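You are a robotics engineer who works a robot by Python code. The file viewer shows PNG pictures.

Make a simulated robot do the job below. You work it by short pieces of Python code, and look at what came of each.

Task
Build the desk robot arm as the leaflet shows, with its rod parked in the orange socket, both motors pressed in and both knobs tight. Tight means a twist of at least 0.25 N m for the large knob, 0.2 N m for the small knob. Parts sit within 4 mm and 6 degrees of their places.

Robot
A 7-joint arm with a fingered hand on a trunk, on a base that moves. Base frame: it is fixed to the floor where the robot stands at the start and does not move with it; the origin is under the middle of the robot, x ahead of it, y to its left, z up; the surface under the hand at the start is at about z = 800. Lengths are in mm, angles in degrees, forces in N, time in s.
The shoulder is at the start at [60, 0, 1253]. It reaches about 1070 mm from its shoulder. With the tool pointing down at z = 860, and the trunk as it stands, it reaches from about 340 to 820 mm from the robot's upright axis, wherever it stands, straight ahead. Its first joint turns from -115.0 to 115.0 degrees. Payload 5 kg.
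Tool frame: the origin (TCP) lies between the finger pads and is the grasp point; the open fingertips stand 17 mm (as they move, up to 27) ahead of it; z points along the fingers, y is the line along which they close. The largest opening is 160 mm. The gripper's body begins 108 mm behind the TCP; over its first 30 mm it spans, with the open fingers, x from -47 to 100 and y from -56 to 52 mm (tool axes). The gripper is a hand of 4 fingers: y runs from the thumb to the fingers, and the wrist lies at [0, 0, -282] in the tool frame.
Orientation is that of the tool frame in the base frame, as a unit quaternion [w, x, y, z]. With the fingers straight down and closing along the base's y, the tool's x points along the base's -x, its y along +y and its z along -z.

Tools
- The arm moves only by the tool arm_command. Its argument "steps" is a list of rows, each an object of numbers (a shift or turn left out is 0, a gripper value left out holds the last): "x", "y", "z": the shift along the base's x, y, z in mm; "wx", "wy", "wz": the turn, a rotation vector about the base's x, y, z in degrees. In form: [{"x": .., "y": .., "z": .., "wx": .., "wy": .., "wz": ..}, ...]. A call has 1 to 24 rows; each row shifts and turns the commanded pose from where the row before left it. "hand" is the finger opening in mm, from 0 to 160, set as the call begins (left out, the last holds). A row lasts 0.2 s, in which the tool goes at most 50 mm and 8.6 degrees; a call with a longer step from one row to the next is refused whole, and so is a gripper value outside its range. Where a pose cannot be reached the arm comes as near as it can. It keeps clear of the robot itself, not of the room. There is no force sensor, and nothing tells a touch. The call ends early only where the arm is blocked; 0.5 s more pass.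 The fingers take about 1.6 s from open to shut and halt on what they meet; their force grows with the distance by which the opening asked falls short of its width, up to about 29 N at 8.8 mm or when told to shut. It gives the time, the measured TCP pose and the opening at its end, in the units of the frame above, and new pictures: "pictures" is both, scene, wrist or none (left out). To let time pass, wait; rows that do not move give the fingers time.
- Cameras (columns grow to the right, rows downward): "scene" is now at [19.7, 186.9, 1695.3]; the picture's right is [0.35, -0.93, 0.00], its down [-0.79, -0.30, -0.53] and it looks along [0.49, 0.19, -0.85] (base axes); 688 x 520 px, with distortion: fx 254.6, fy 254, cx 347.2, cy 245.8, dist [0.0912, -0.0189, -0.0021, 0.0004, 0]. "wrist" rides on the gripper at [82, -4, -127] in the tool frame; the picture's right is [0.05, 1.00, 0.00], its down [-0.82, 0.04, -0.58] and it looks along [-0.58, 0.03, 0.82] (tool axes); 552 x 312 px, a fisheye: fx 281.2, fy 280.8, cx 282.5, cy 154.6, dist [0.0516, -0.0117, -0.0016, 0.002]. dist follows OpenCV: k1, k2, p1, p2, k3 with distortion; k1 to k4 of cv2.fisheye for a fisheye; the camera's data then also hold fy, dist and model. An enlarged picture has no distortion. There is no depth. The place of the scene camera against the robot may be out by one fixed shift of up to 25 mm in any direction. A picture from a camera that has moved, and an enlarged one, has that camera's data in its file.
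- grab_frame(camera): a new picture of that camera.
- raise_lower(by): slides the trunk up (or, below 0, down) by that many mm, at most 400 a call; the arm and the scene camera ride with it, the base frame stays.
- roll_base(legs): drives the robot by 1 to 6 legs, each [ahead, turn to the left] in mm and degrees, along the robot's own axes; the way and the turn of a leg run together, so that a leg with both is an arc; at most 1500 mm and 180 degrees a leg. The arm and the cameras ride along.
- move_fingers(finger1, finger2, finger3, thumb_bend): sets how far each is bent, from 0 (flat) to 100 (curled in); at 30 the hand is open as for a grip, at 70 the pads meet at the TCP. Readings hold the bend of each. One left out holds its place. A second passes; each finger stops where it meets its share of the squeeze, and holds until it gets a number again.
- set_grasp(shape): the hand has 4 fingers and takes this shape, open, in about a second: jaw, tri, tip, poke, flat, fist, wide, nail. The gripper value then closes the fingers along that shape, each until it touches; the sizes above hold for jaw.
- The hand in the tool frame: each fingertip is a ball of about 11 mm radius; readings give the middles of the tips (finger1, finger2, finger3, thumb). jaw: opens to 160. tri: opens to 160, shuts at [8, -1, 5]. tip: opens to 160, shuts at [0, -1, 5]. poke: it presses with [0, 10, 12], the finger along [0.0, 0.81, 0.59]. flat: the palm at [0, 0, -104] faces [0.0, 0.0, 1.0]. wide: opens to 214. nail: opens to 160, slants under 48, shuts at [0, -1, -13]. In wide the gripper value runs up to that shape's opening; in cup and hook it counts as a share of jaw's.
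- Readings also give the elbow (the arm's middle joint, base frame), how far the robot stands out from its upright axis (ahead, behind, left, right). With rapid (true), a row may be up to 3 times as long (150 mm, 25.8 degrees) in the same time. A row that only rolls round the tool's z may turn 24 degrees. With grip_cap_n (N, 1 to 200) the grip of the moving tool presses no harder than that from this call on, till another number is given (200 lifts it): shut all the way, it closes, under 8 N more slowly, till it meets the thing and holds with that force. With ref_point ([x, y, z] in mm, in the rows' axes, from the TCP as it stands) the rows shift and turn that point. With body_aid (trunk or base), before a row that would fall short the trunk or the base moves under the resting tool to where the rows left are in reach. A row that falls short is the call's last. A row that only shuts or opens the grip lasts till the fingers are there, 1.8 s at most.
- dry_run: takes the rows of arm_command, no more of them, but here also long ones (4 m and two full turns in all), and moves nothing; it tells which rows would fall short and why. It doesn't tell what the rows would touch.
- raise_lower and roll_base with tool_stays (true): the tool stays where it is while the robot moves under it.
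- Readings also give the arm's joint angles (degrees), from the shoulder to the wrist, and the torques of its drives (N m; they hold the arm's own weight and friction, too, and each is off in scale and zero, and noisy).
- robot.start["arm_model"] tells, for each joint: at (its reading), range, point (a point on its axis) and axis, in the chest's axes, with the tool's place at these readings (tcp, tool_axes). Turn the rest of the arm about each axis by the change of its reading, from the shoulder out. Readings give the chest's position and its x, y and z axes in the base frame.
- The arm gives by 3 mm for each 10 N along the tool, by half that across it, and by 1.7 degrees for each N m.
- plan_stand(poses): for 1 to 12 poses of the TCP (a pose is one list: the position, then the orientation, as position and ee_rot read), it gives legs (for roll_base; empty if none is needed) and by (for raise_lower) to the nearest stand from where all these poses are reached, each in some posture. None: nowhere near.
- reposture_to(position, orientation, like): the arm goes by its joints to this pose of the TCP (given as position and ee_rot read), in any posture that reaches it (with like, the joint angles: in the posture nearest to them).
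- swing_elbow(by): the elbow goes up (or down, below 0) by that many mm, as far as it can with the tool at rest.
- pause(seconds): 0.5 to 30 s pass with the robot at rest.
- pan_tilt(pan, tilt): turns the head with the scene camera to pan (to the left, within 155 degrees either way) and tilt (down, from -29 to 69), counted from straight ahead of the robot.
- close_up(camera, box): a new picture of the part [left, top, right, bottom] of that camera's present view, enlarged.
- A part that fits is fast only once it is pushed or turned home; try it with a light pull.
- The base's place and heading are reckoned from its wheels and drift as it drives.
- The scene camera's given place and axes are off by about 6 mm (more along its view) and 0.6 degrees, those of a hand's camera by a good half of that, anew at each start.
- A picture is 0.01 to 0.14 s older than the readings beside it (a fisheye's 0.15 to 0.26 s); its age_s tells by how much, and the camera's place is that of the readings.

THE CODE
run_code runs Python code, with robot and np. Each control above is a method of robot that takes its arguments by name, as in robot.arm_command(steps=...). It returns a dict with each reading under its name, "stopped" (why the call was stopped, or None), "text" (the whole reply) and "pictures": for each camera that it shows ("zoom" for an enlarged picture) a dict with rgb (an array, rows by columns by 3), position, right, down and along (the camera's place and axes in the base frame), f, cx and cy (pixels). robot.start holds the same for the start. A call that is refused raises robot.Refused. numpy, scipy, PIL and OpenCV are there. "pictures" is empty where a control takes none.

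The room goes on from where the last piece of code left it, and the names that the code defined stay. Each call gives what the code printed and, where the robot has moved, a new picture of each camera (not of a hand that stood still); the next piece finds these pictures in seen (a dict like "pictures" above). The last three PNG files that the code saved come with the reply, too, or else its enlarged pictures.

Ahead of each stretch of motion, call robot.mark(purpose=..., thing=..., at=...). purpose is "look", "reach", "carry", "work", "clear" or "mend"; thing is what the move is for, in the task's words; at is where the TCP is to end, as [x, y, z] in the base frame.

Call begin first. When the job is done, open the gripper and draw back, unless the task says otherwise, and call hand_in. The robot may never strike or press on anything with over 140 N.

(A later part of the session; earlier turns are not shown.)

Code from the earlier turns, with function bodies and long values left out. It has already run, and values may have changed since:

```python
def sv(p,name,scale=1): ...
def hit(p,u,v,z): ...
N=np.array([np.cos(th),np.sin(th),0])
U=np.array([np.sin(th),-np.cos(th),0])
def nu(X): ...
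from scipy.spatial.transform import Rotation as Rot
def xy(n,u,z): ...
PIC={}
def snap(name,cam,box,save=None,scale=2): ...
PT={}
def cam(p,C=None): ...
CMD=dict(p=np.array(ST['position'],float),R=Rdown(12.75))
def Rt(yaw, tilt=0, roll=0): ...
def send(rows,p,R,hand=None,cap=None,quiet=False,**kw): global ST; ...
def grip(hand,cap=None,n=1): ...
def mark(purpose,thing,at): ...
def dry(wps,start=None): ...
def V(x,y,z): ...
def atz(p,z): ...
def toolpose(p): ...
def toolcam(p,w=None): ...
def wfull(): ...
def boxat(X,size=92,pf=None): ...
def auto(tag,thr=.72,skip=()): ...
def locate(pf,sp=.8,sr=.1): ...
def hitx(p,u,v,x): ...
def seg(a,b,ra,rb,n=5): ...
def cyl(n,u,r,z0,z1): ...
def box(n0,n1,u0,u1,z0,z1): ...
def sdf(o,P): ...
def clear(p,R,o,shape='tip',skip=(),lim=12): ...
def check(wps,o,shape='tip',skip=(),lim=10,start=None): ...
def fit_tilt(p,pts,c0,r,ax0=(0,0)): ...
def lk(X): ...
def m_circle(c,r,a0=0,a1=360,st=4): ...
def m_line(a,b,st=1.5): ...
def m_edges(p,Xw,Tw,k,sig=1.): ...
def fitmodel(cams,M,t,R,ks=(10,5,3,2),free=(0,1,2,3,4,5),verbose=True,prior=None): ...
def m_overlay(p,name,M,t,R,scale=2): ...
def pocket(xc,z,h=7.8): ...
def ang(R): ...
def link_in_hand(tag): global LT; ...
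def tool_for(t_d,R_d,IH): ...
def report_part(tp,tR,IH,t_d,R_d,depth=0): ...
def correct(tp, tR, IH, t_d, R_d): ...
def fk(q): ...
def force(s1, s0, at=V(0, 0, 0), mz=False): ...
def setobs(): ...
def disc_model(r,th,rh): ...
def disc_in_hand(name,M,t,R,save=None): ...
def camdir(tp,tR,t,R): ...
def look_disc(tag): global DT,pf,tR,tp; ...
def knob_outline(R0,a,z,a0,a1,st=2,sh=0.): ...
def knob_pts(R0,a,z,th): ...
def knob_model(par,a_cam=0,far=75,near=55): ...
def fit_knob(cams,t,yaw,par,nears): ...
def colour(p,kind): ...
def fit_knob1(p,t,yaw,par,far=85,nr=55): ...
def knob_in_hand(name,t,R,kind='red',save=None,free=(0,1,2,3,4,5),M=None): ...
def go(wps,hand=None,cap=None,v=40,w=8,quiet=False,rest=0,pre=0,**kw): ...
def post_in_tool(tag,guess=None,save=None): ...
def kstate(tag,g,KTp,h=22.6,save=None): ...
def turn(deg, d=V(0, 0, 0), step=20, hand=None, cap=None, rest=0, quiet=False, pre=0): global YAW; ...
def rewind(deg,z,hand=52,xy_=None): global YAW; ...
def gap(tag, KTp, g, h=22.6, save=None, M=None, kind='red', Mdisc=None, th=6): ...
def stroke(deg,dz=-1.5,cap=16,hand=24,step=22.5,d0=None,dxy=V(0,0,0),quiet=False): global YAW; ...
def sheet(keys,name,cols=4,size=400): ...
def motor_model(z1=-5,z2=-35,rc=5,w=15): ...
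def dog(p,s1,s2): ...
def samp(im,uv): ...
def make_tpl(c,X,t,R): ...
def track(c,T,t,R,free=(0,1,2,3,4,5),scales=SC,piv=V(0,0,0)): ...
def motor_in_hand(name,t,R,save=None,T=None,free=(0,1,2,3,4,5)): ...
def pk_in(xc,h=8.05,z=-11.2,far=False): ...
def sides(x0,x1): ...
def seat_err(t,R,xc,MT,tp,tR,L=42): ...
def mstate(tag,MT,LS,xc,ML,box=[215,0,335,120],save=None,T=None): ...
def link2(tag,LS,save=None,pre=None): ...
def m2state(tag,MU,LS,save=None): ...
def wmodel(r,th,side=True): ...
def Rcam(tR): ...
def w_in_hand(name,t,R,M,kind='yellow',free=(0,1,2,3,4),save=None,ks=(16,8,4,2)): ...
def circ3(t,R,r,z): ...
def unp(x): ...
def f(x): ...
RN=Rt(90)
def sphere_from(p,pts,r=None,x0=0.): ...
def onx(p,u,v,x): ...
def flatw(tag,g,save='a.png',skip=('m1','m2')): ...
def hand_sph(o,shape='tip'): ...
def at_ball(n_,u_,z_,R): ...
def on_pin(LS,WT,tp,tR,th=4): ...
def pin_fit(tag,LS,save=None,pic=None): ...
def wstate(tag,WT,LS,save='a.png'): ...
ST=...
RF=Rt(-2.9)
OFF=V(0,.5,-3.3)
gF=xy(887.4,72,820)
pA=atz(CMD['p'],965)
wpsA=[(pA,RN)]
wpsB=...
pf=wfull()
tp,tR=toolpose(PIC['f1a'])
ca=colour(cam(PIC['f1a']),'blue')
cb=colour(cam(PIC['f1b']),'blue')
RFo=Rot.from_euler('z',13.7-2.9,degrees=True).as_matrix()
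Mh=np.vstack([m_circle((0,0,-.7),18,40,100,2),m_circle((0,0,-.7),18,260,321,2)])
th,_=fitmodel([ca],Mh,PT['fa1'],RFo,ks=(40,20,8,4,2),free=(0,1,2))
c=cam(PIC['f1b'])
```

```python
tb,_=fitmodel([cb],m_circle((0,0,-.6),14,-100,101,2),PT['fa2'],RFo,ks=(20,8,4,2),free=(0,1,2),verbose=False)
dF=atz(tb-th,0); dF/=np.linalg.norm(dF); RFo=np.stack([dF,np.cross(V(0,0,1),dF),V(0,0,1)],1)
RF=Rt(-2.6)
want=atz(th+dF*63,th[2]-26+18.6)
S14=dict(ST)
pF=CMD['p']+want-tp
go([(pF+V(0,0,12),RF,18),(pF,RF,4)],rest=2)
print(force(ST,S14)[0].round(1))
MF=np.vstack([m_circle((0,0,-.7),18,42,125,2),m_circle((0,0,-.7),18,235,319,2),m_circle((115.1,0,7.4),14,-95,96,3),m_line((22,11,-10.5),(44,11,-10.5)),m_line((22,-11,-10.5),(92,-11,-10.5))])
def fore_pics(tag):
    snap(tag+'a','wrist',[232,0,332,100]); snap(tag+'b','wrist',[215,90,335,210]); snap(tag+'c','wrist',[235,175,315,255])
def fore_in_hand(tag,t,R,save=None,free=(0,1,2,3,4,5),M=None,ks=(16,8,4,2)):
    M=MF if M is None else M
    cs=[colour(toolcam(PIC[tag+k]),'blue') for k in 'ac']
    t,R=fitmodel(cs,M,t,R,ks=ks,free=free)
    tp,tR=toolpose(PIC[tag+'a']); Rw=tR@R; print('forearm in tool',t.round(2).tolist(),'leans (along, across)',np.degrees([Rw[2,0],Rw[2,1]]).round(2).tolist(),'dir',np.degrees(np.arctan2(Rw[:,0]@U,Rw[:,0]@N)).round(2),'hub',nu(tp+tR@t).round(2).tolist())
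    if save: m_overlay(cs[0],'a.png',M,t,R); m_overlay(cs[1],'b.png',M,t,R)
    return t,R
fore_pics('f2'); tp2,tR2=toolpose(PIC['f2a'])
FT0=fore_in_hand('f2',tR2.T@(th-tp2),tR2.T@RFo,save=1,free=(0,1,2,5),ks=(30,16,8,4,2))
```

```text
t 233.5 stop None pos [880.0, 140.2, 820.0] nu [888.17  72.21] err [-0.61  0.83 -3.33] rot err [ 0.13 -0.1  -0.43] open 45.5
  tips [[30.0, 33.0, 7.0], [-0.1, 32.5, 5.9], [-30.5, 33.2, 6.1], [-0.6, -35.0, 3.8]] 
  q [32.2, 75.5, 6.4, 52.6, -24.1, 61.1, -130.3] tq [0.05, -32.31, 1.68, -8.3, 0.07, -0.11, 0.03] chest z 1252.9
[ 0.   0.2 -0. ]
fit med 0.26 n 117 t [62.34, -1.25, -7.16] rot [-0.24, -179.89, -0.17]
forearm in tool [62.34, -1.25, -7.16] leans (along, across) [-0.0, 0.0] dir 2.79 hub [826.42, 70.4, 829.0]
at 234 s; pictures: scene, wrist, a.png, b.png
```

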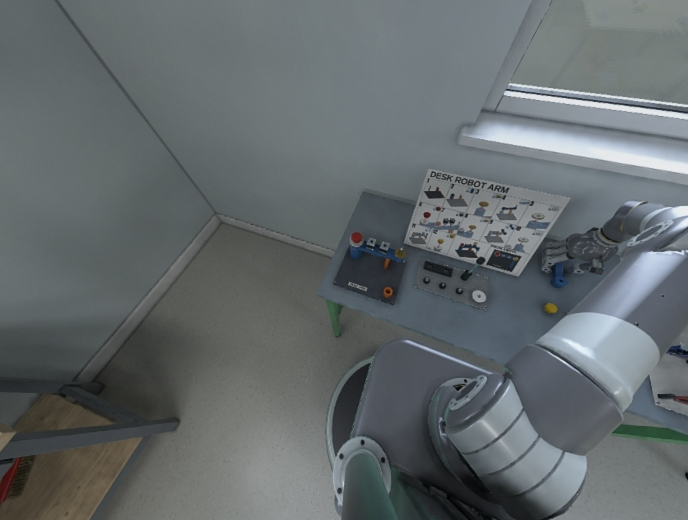

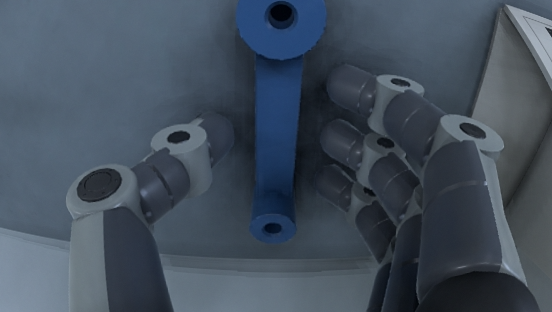

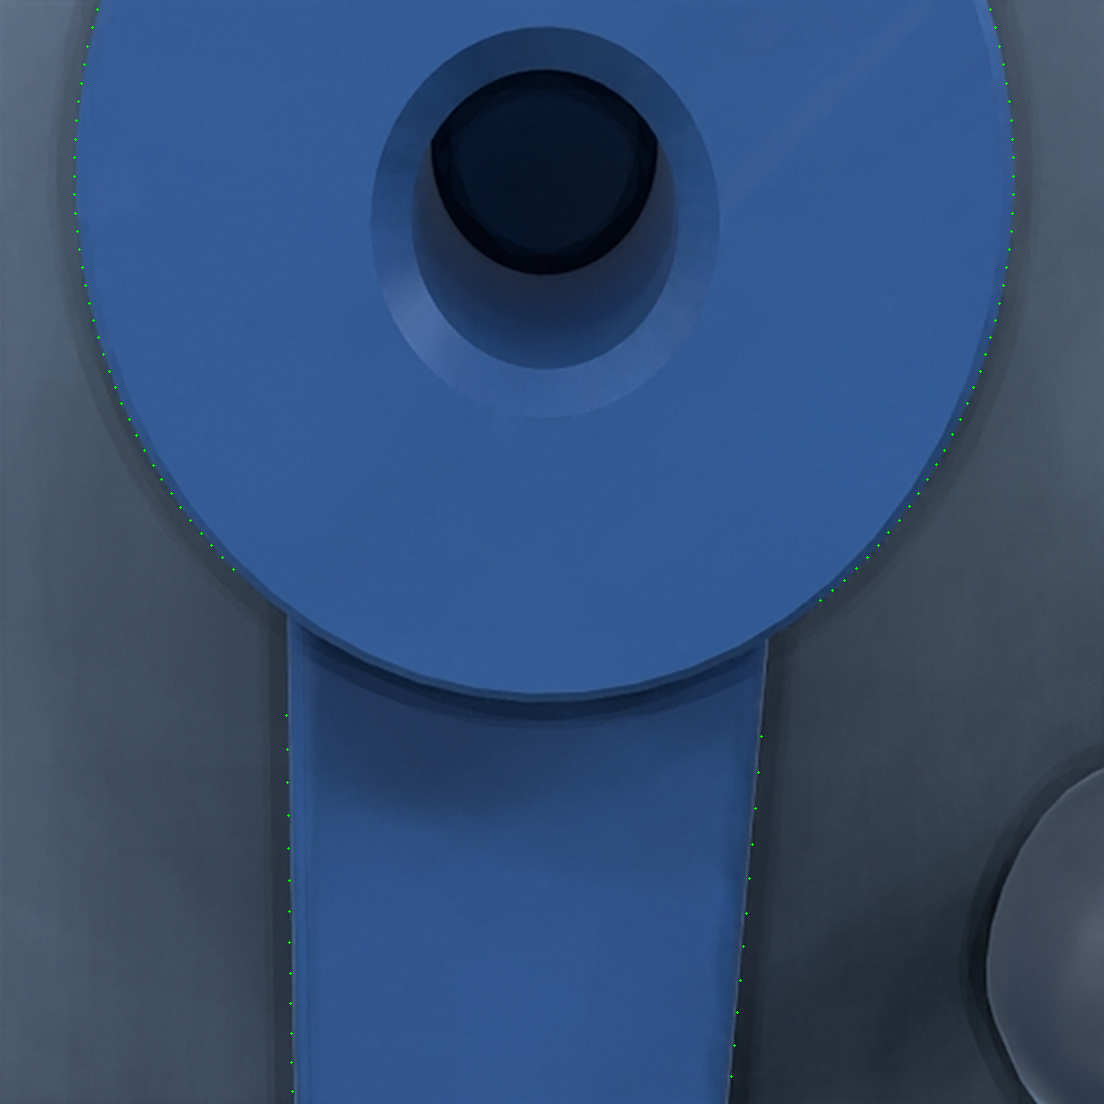

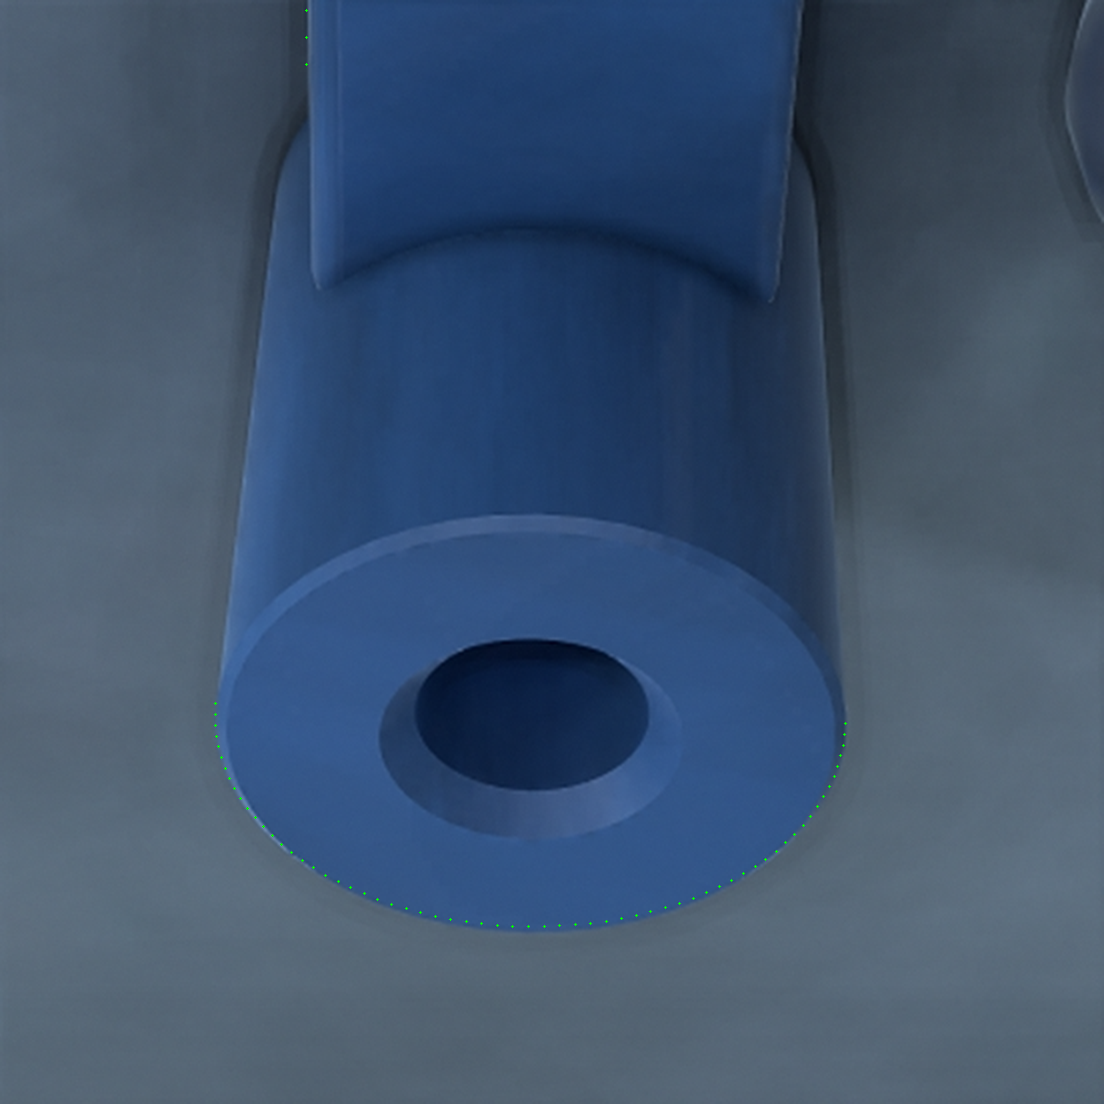

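```python
import inspect
pf=wfull(); sv(pf,'w.png',2)
r=robot.grab_frame(camera='scene'); sv(r['pictures']['scene'],'s.png',2)
print(r['text'])
import glob; print(glob.glob('*.png'))
print([k for k in PIC])
```

```text
taken
['k3.png', 'a.png', 'c.png', 's.png', 'w.png', 'k3b.png', 'la.png', 'b.png']
['s1a', 's1b', 's1c', 'w1a', 'w1b', 'w1c', 'w1d', 'w1e', 's1d', 's1e', 'ZB', 'ZC', 'ZH', 'WB', 'WC', 'w2a', 'w2b', 'w2c', 'w2d', 'w2e', 's2a', 'w3a', 's3a', 'w3b', 'w4a', 'w4b', 'w5a', 'w5b', 's5a', 'w5_pBL', 'w5_pBR', 'w5_tFL', 'w5_tBL', 'w5_m1', 'w5_m2', 'w5_peg2', 'w6a', 'w7a', 'w7_tBL', 's7a', 'w7b', 'w8_pBR', 'w8_tFL', 'w8_m1', 'w8a', 'w8b', 'w8c', 'w9a', 'w9b', 'w10a', 'w10_pBL', 'w10_tBL', 'w10b', 's10a', 'w10c', 'w10d', 'w10e', 'w11_pBR', 'w11_tFL', 'w11_m1', 'w11_m2', 'w11a', 'w12a', 'w13a', 'w14a', 'w14b', 'w15a', 'w15_pBL', 'w15_tBL', 'w15b', 'w15c', 'w16a', 'w17a', 'w17_pBL', 'w17_tBL', 'w17x_lTR', 'w17x_lBR', 'w17b', 'w18a', 'w19a', 'w19_pBL', 'w19_tFL', 'w19_tBL', 'w19_m1', 'w19_lTR', 'w19_lBR', 'w20a', 'w20b', 'w20c', 'w20d', 'w20e', 'w21a', 'w21b', 'w21c', 'w22a', 'w22b', 'w22c', 'w23a', 'w23b', 'w23c', 'w24a', 'w24b', 'w24c', 'w24_tFL', 'w24_m1', 'w24_m2', 'w24_lTL', 'w24_lTR', 'w24_lBL', 'w24_lBR', 'w24d', 'w25a', 'w25b', 'w25c', 'w25_tFL', 'w25_m1', 'w25_m2', 'w25_lTL', 'w25_lTR', 'w25_lBL', 'w25_lBR', 'w25d', 'w26a', 'w26b', 'w26c', 'w26_tFL', 'w26_tBL', 'w26_lTL', 'w26_lTR', 'w26_lBL', 'w26_lBR', 'w26d', 'w26e', 'w27a', 'w27b', 'w27c', 'w27_tFL', 'w27_tBL', 'w27_m1', 'w27_m2', 'w27_lTL', 'w27_lTR', 'w27_lBL', 'w27_lBR', 'w27e', 'w28a', 'w28b', 'w28c', 'w28_tFL', 'w28_tBL', 'w28_m1', 'w28_m2', 'w28_lTL', 'w28_lTR', 'w28_lBL', 'w28_lBR', 'w29_m1', 'w29_m2', 'w29_peg4', 'w29a', 'w30a', 'w30b', 'w30c', 's30a', 'w30d', 'w31a', 'w32a', 'w33a', 's33a', 'w33b',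 'w34a', 'w34b', 'w34c', 'w35a', 'w35b', 'w35c', 'w36a', 'w36b', 'w36c', 'w37a', 's37a', 'w37b', 'w38a', 'w38b', 's38a', 'w39a', 'w40a', 'k3', 'k3b', 'k3c', 'k4b', 'k4', 'k5b', 'k5', 'k6b', 'k6', 'k7b', 'k7', 'k8b', 'k8', 'k9b', 'k9', 'k10b', 'k10', 'k11b', 'k11', 'k12b', 'k12', 'k13', 'k13b', 'k14', 'k14b', 'k15', 'k15b', 'k16', 'k16b', 'k17', 'k17b', 'k18', 'k18b', 'm1a', 'm1a_m1', 'm1a_peg2', 'm1b', 'm1c', 'm1d', 'm1e', 'm1f', 'm1fl', 'm1g', 'm1gl', 'm1h', 'm1hl', 'm1i', 'm1il', 'm1j', 'm1jl', 'm1k', 'm1kl', 'm2a', 'm2a_m2', 'm2b', 'm2c', 'm2d', 'm2e', 'sockA', 'm2f', 'm2fl', 'm2fm', 'm2g', 'm2gl', 'm2gm', 'm2h', 'm2hl', 'm2hm', 'm2i', 'm2il', 'm2im', 'm2j', 'm2jl', 'm2jm', 'w2h_peg3', 'bw1', 'bw2', 'bw3', 'bw3b', 'bw4', 'bw5_peg2', 'bw5_peg3', 'bw5_peg4', 'bw5', 'sbw5', 'bw6', 'n1', 'n2', 'sn1', 'bw7_peg1', 'bw7_peg2', 'bw7_peg3', 'bw7', 'tr1', 'bw8', 'bw9', 'bw9_peg2', 'bw9_peg3', 'bw10', 'bw10_peg2', 'bw10_peg3', 'bw11', 'bw11_peg2', 'bw11_peg3', 'bw12_peg2', 'bw12_peg3', 'bw12', 'sn2', 'bw13_peg2', 'bw13_peg3', 'bw13', 'g_peg2', 'g_peg3', 'bw14_peg2', 'bw14_peg3', 'bw14', 'bw15_peg2', 'bw15_peg3', 'bw15', 'bw16_peg3', 'bw16', 'bw17', 'bw18', 'bw19', 'bw20', 'bw20q', 'bw20z', 'bw21', 'bw21q', 'bw21z', 'bw22', 'bw22q', 'bw23', 'bw24', 'sfa', 'lf9', 'lf12', 'f1a', 'f1b', 'f1c', 'yk1', 'f2a', 'f2b', 'f2c']
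at 234 s; pictures: w.png, s.png
```

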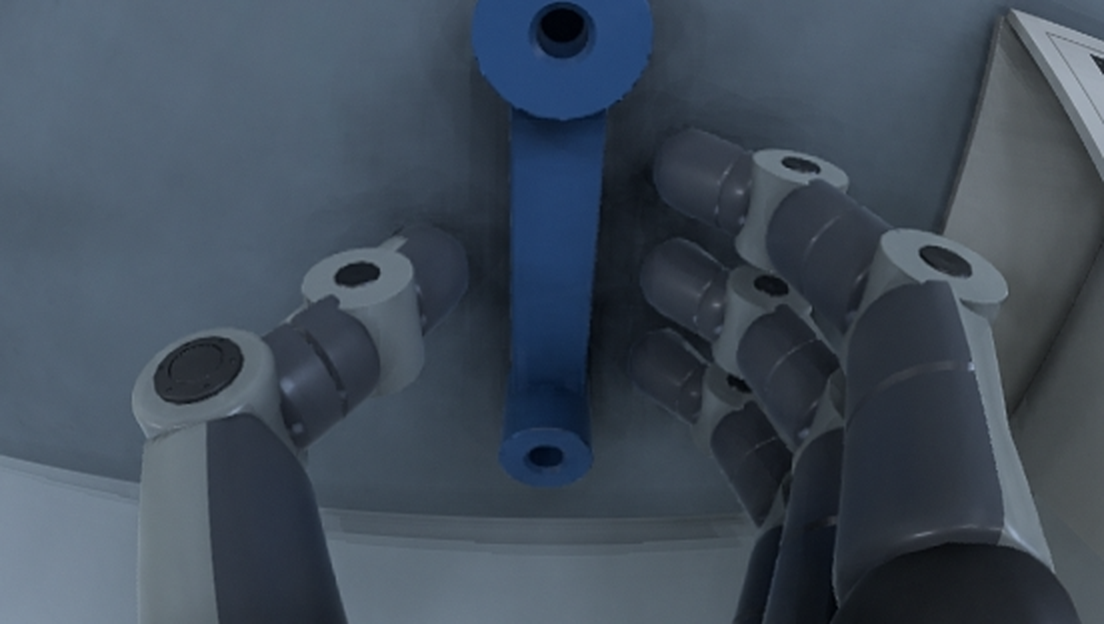

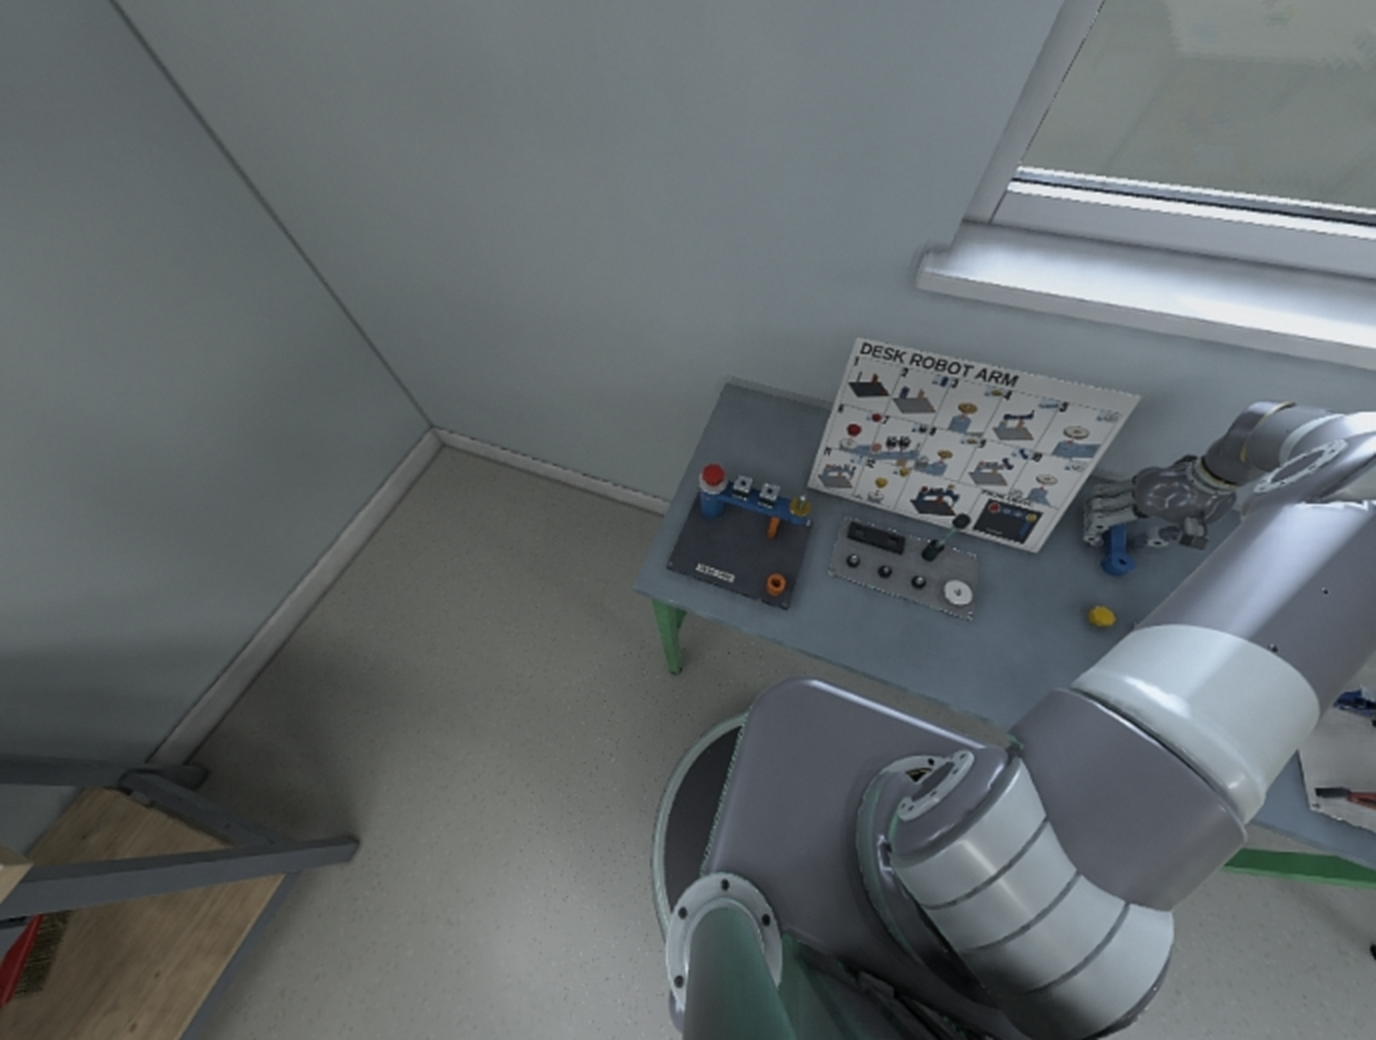

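```python
snap('lfA','scene',[470,215,535,262],'a.png',2)
snap('lfB','scene',[400,222,465,262],'b.png',2)
snap('lfC','scene',[445,232,530,280],'c.png',2)
```

```text
at 234 s; pictures: a.png, b.png, c.png
```

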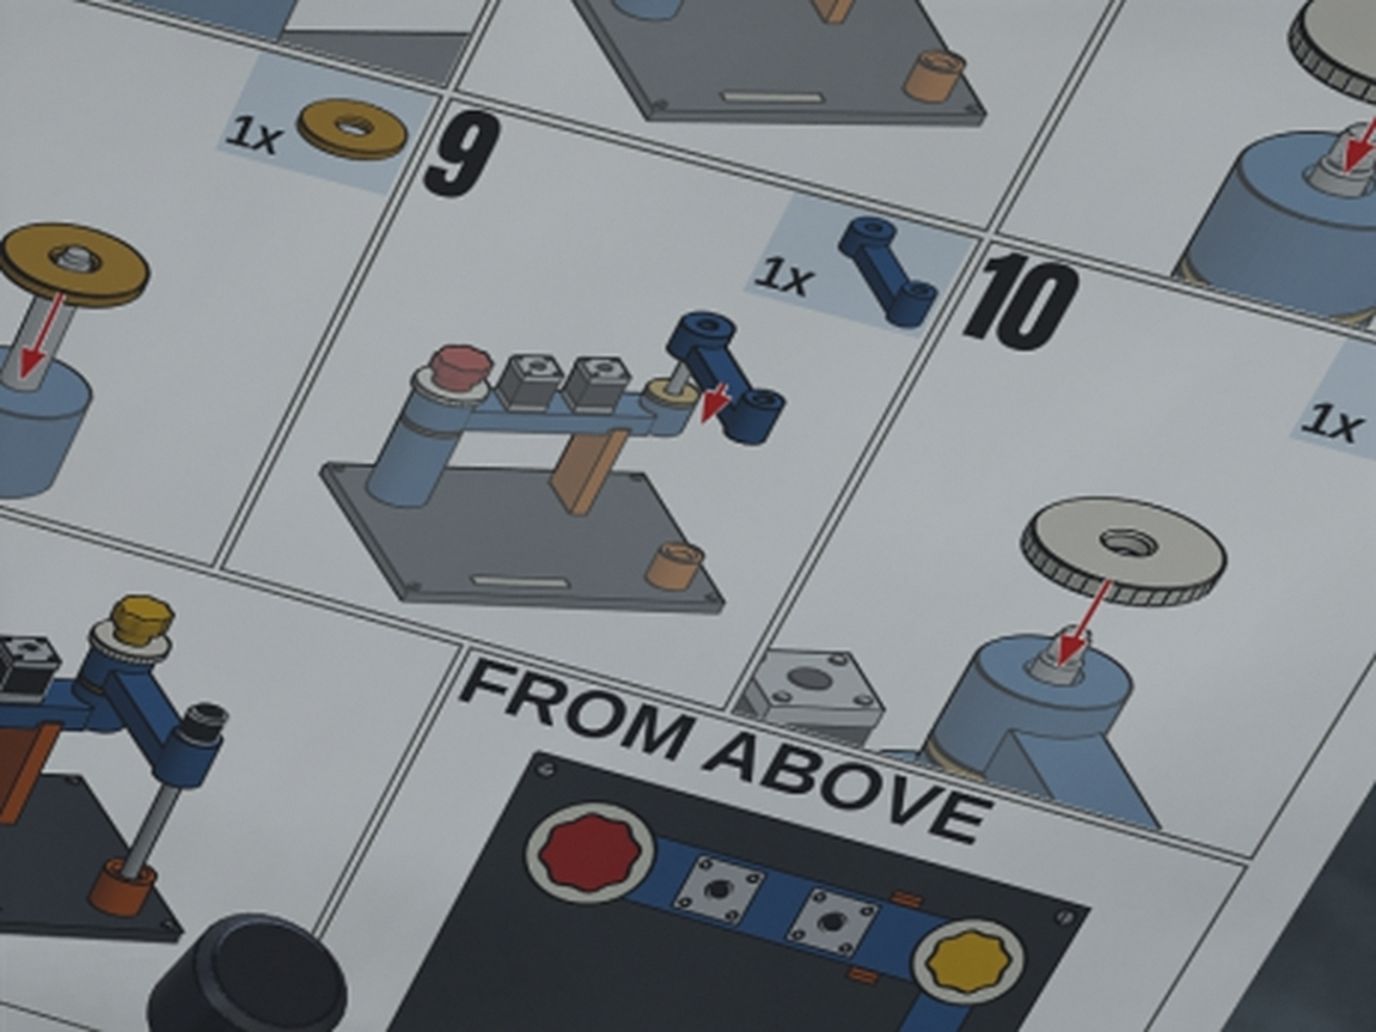

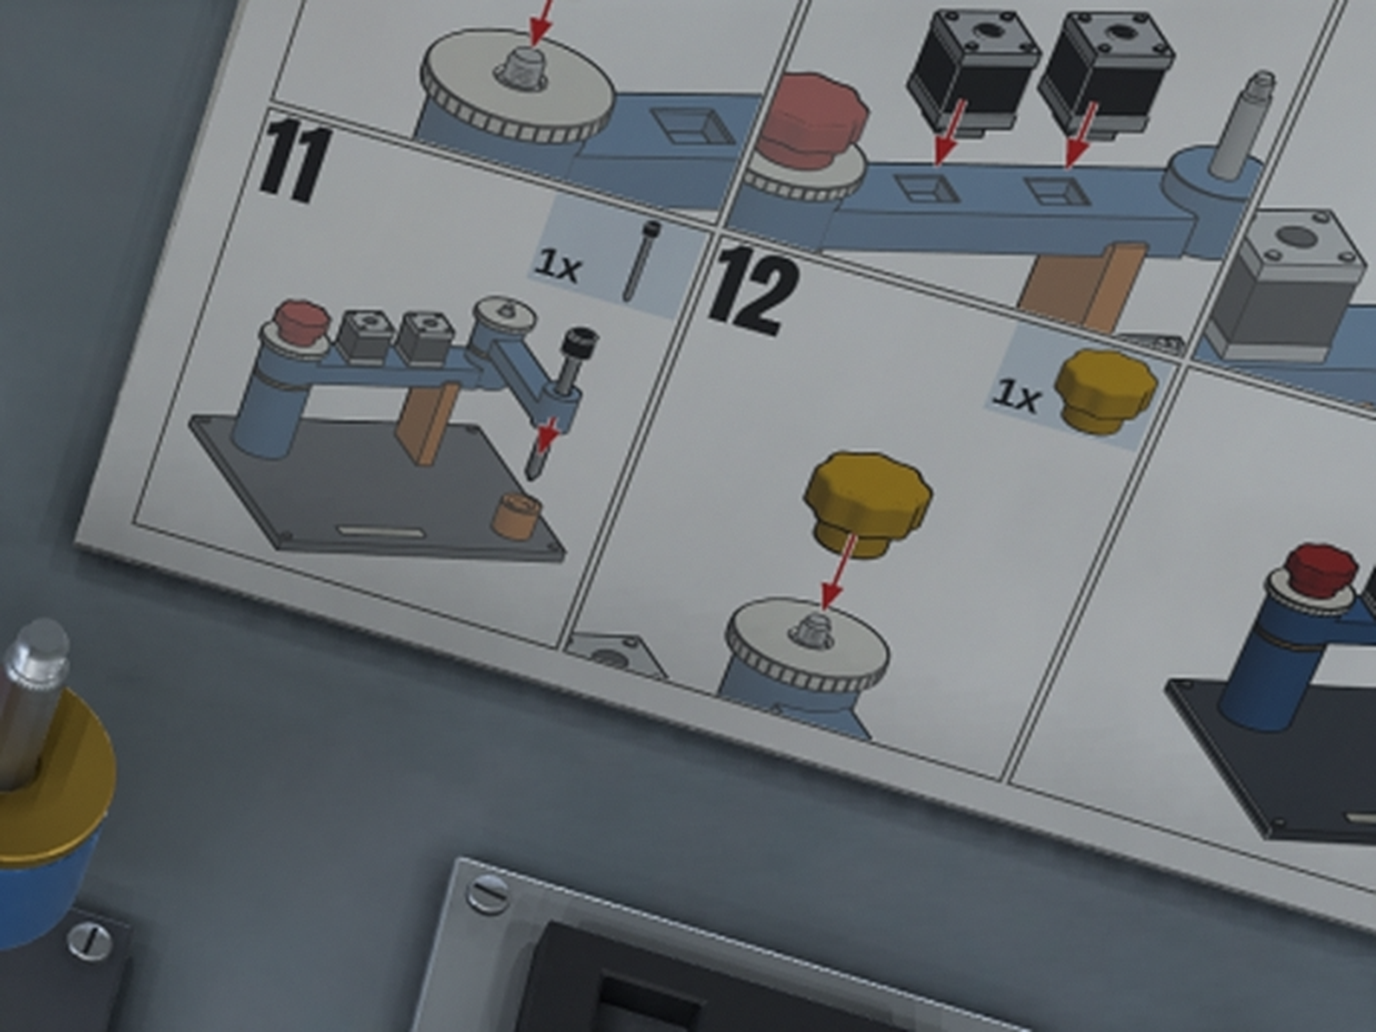

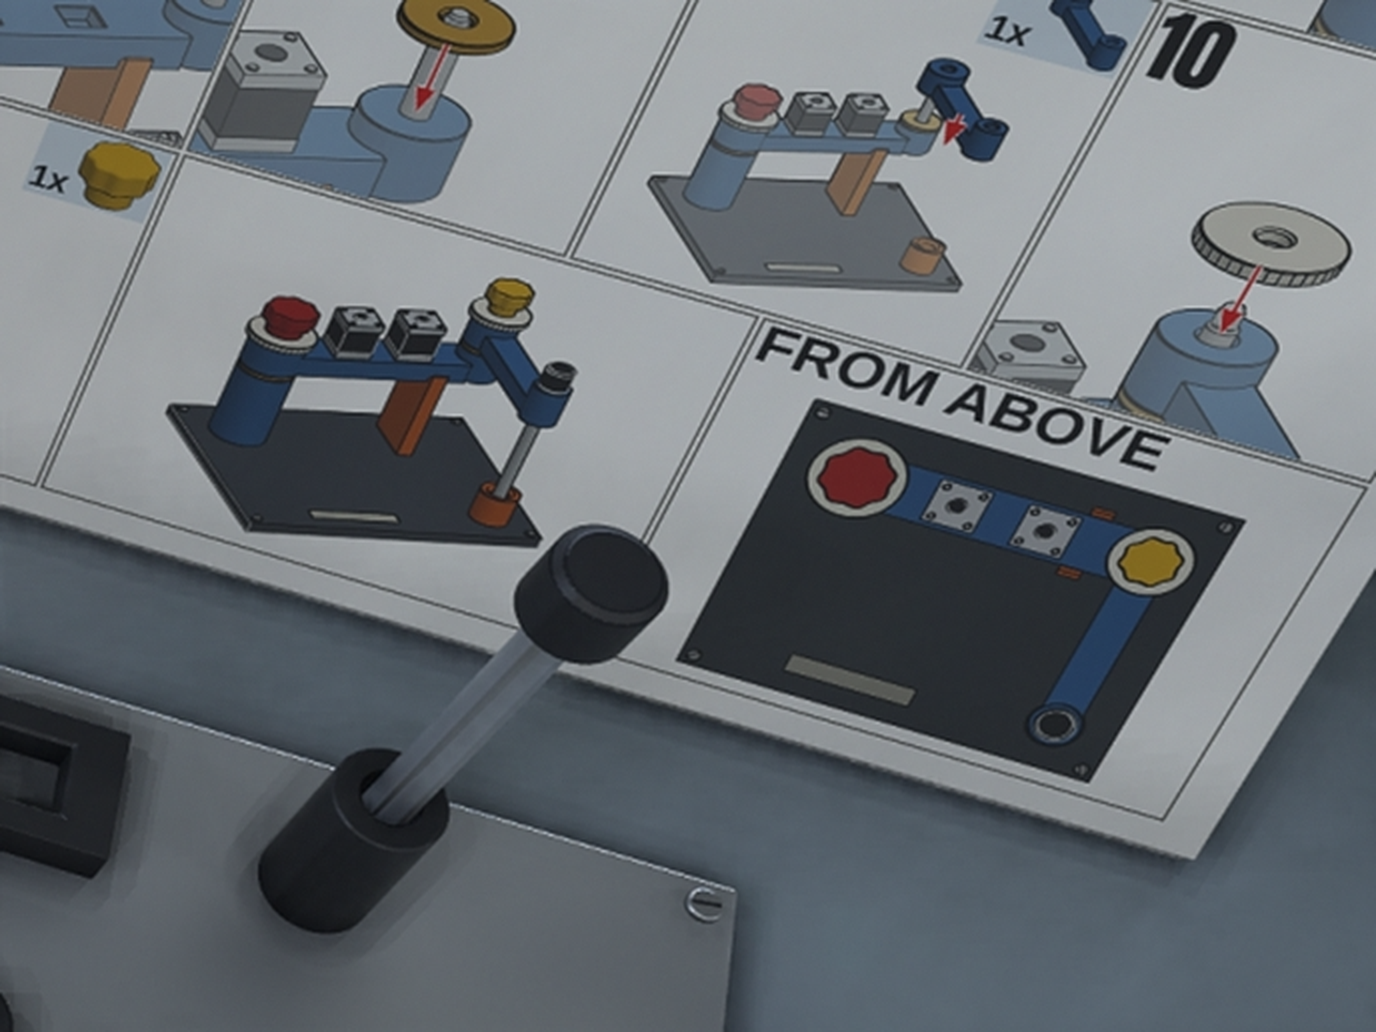

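```python
s0=dict(ST)
grip(8,22,4)
print(ST['text'])
fore_pics('f3'); FT1=fore_in_hand('f3',*FT0,save=1)
pf=wfull(); sv(pf,'w.png',2)
```

```text
t 234.9 stop None pos [880.0, 140.1, 819.9] nu [888.14  72.3 ] err [-0.61  0.73 -3.43] rot err [ 0.11  0.01 -0.43] open 17.5
  tips [[29.3, 18.7, 5.9], [1.2, 17.7, 6.6], [-29.7, 19.2, 6.6], [0.6, -21.6, 4.1]] 
  q [32.2, 75.5, 6.4, 52.6, -24.1, 61.1, -130.3] tq [-0.37, -31.85, 1.49, -8.85, -0.02, 0.03, -0.01] chest z 1252.9
time_s: 234.9
position: [880.0, 140.1, 819.9]
ee_rot: [0.0, -0.093, 0.996, 0.001]
opening: 17.5
shape: jaw
bend: [66.0, 66.0, 66.0, 65.0]
fingertips: [[29.3, 18.7, 5.9], [1.2, 17.7, 6.6], [-29.7, 19.2, 6.6], [0.6, -21.6, 4.1]]
joint angles: [32.2, 75.5, 6.4, 52.6, -24.1, 61.1, -130.3]
joint torques: [-0.37, -31.85, 1.49, -8.85, -0.02, 0.03, -0.01]
elbow: [553.8, 221.8, 1312.3]
joints allow a turn about the tool's z of: [340.0, -50.0]
trunk travel left (down, up): [-862.0, 128.0]
robot x, y, heading: [134.5, 328.9, 12.8]
stands out: [753.0, 302.0, 345.0, 429.0]
chest position: [133.6, 331.2, 1252.9]
chest axes: [[0.9754, 0.2206, -0.0001], [-0.2206, 0.9754, 0.0001], [0.0001, -0.0001, 1.0]]
head pan, tilt: [20.8, 58.1]
fit med 0.24 n 135 t [62.29, -1.92, -7.21] rot [1.79, 179.87, 1.51]
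forearm in tool [62.29, -1.92, -7.21] leans (along, across) [0.18, -0.84] dir 1.83 hub [826.38, 71.04, 829.04]
at 235 s; pictures: scene, wrist, a.png, b.png, w.png
```

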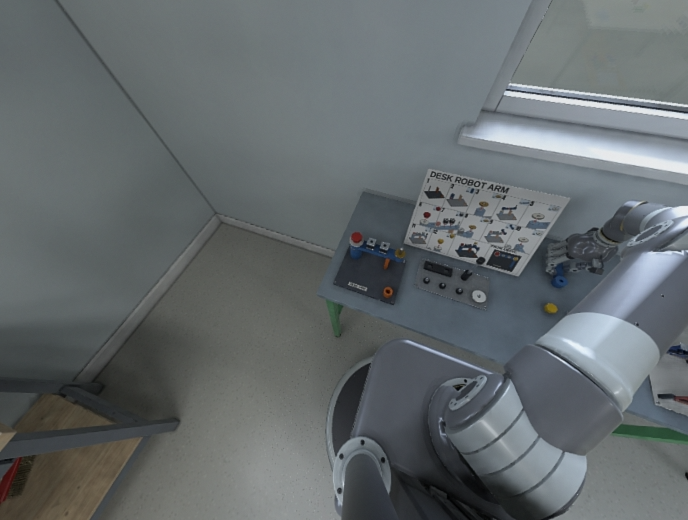

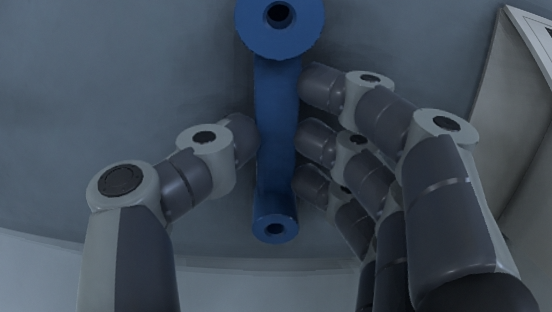

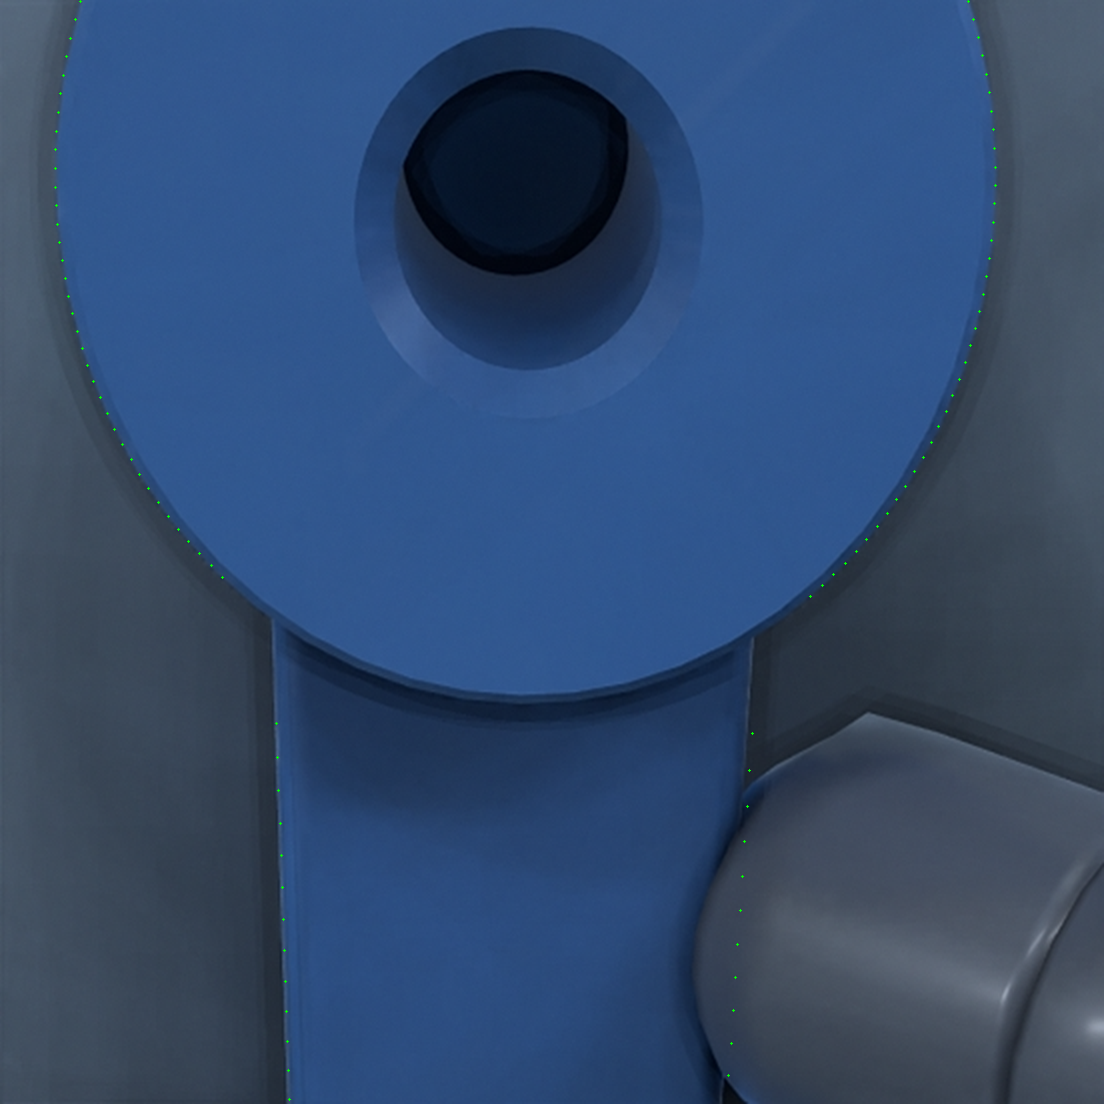

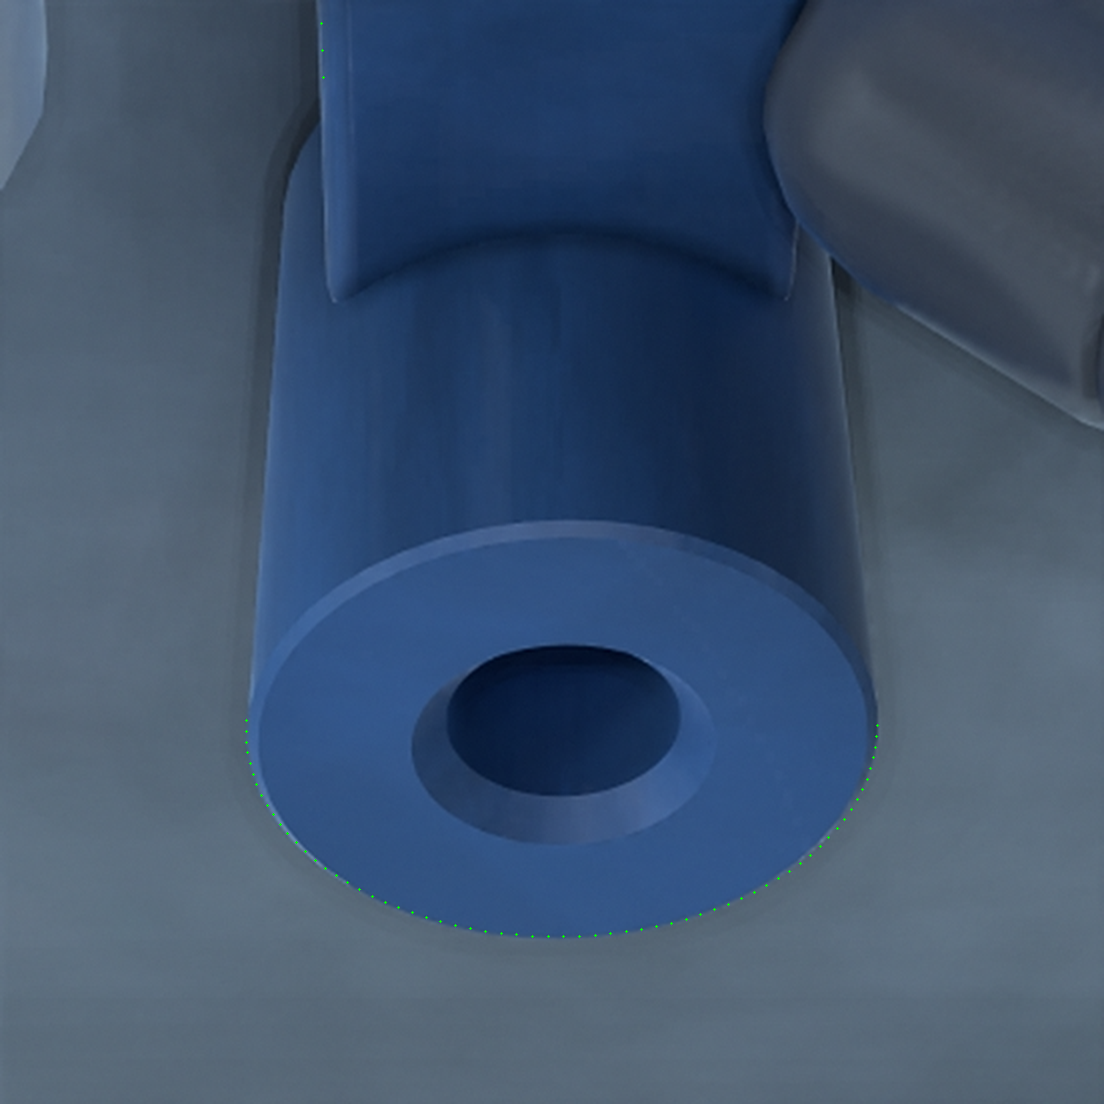

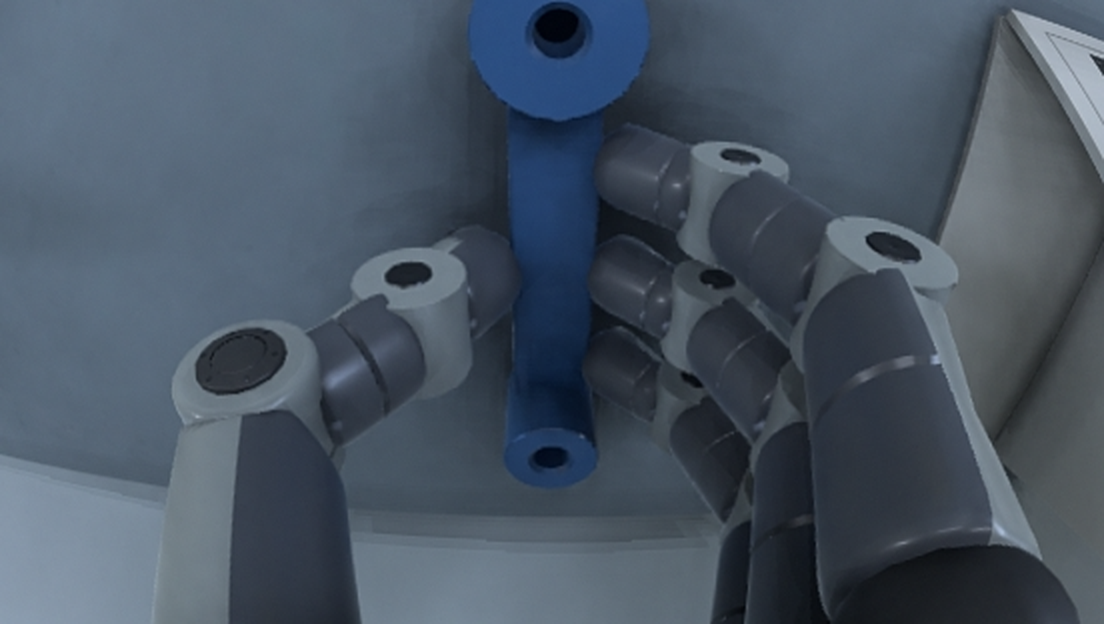

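```python
print(np.unique(MF[:,2].round(2)), MF.shape)
mark('carry','forearm',xy(636.5,-474.2,935))
p=CMD['p'].copy()
go([(p+V(0,0,8),RF)],v=4) if False else None
rows=[dict(z=3.),dict(z=6.),dict(z=12.),dict(z=14.),dict(z=5.),dict(x=0.)]
send(rows,p+V(0,0,40),RF)
fore_pics('f4'); FT2=fore_in_hand('f4',*FT1,save=1)
```

```text
[-10.5  -0.7   7.4] (208, 6)
t 236.4 stop None pos [881.8, 139.4, 861.1] nu [889.73  73.41] err [ 1.19  0.03 -2.23] rot err [ 0.13 -0.1  -0.43] open 17.5
  tips [[29.3, 18.7, 5.9], [1.2, 17.7, 6.6], [-29.7, 19.2, 6.6], [0.6, -21.6, 4.1]] 
  q [32.4, 70.9, 6.5, 55.4, -24.5, 63.2, -130.9] tq [-0.36, -31.61, 1.61, -9.04, -0.02, 0.06, -0.07] chest z 1252.9
fit med 0.23 n 150 t [62.32, -1.92, -6.76] rot [1.8, 179.57, 2.34]
forearm in tool [62.32, -1.92, -6.76] leans (along, across) [0.55, -1.4] dir 1.9 hub [826.71, 71.17, 867.92]
at 236 s; pictures: scene, wrist, a.png, b.png
```

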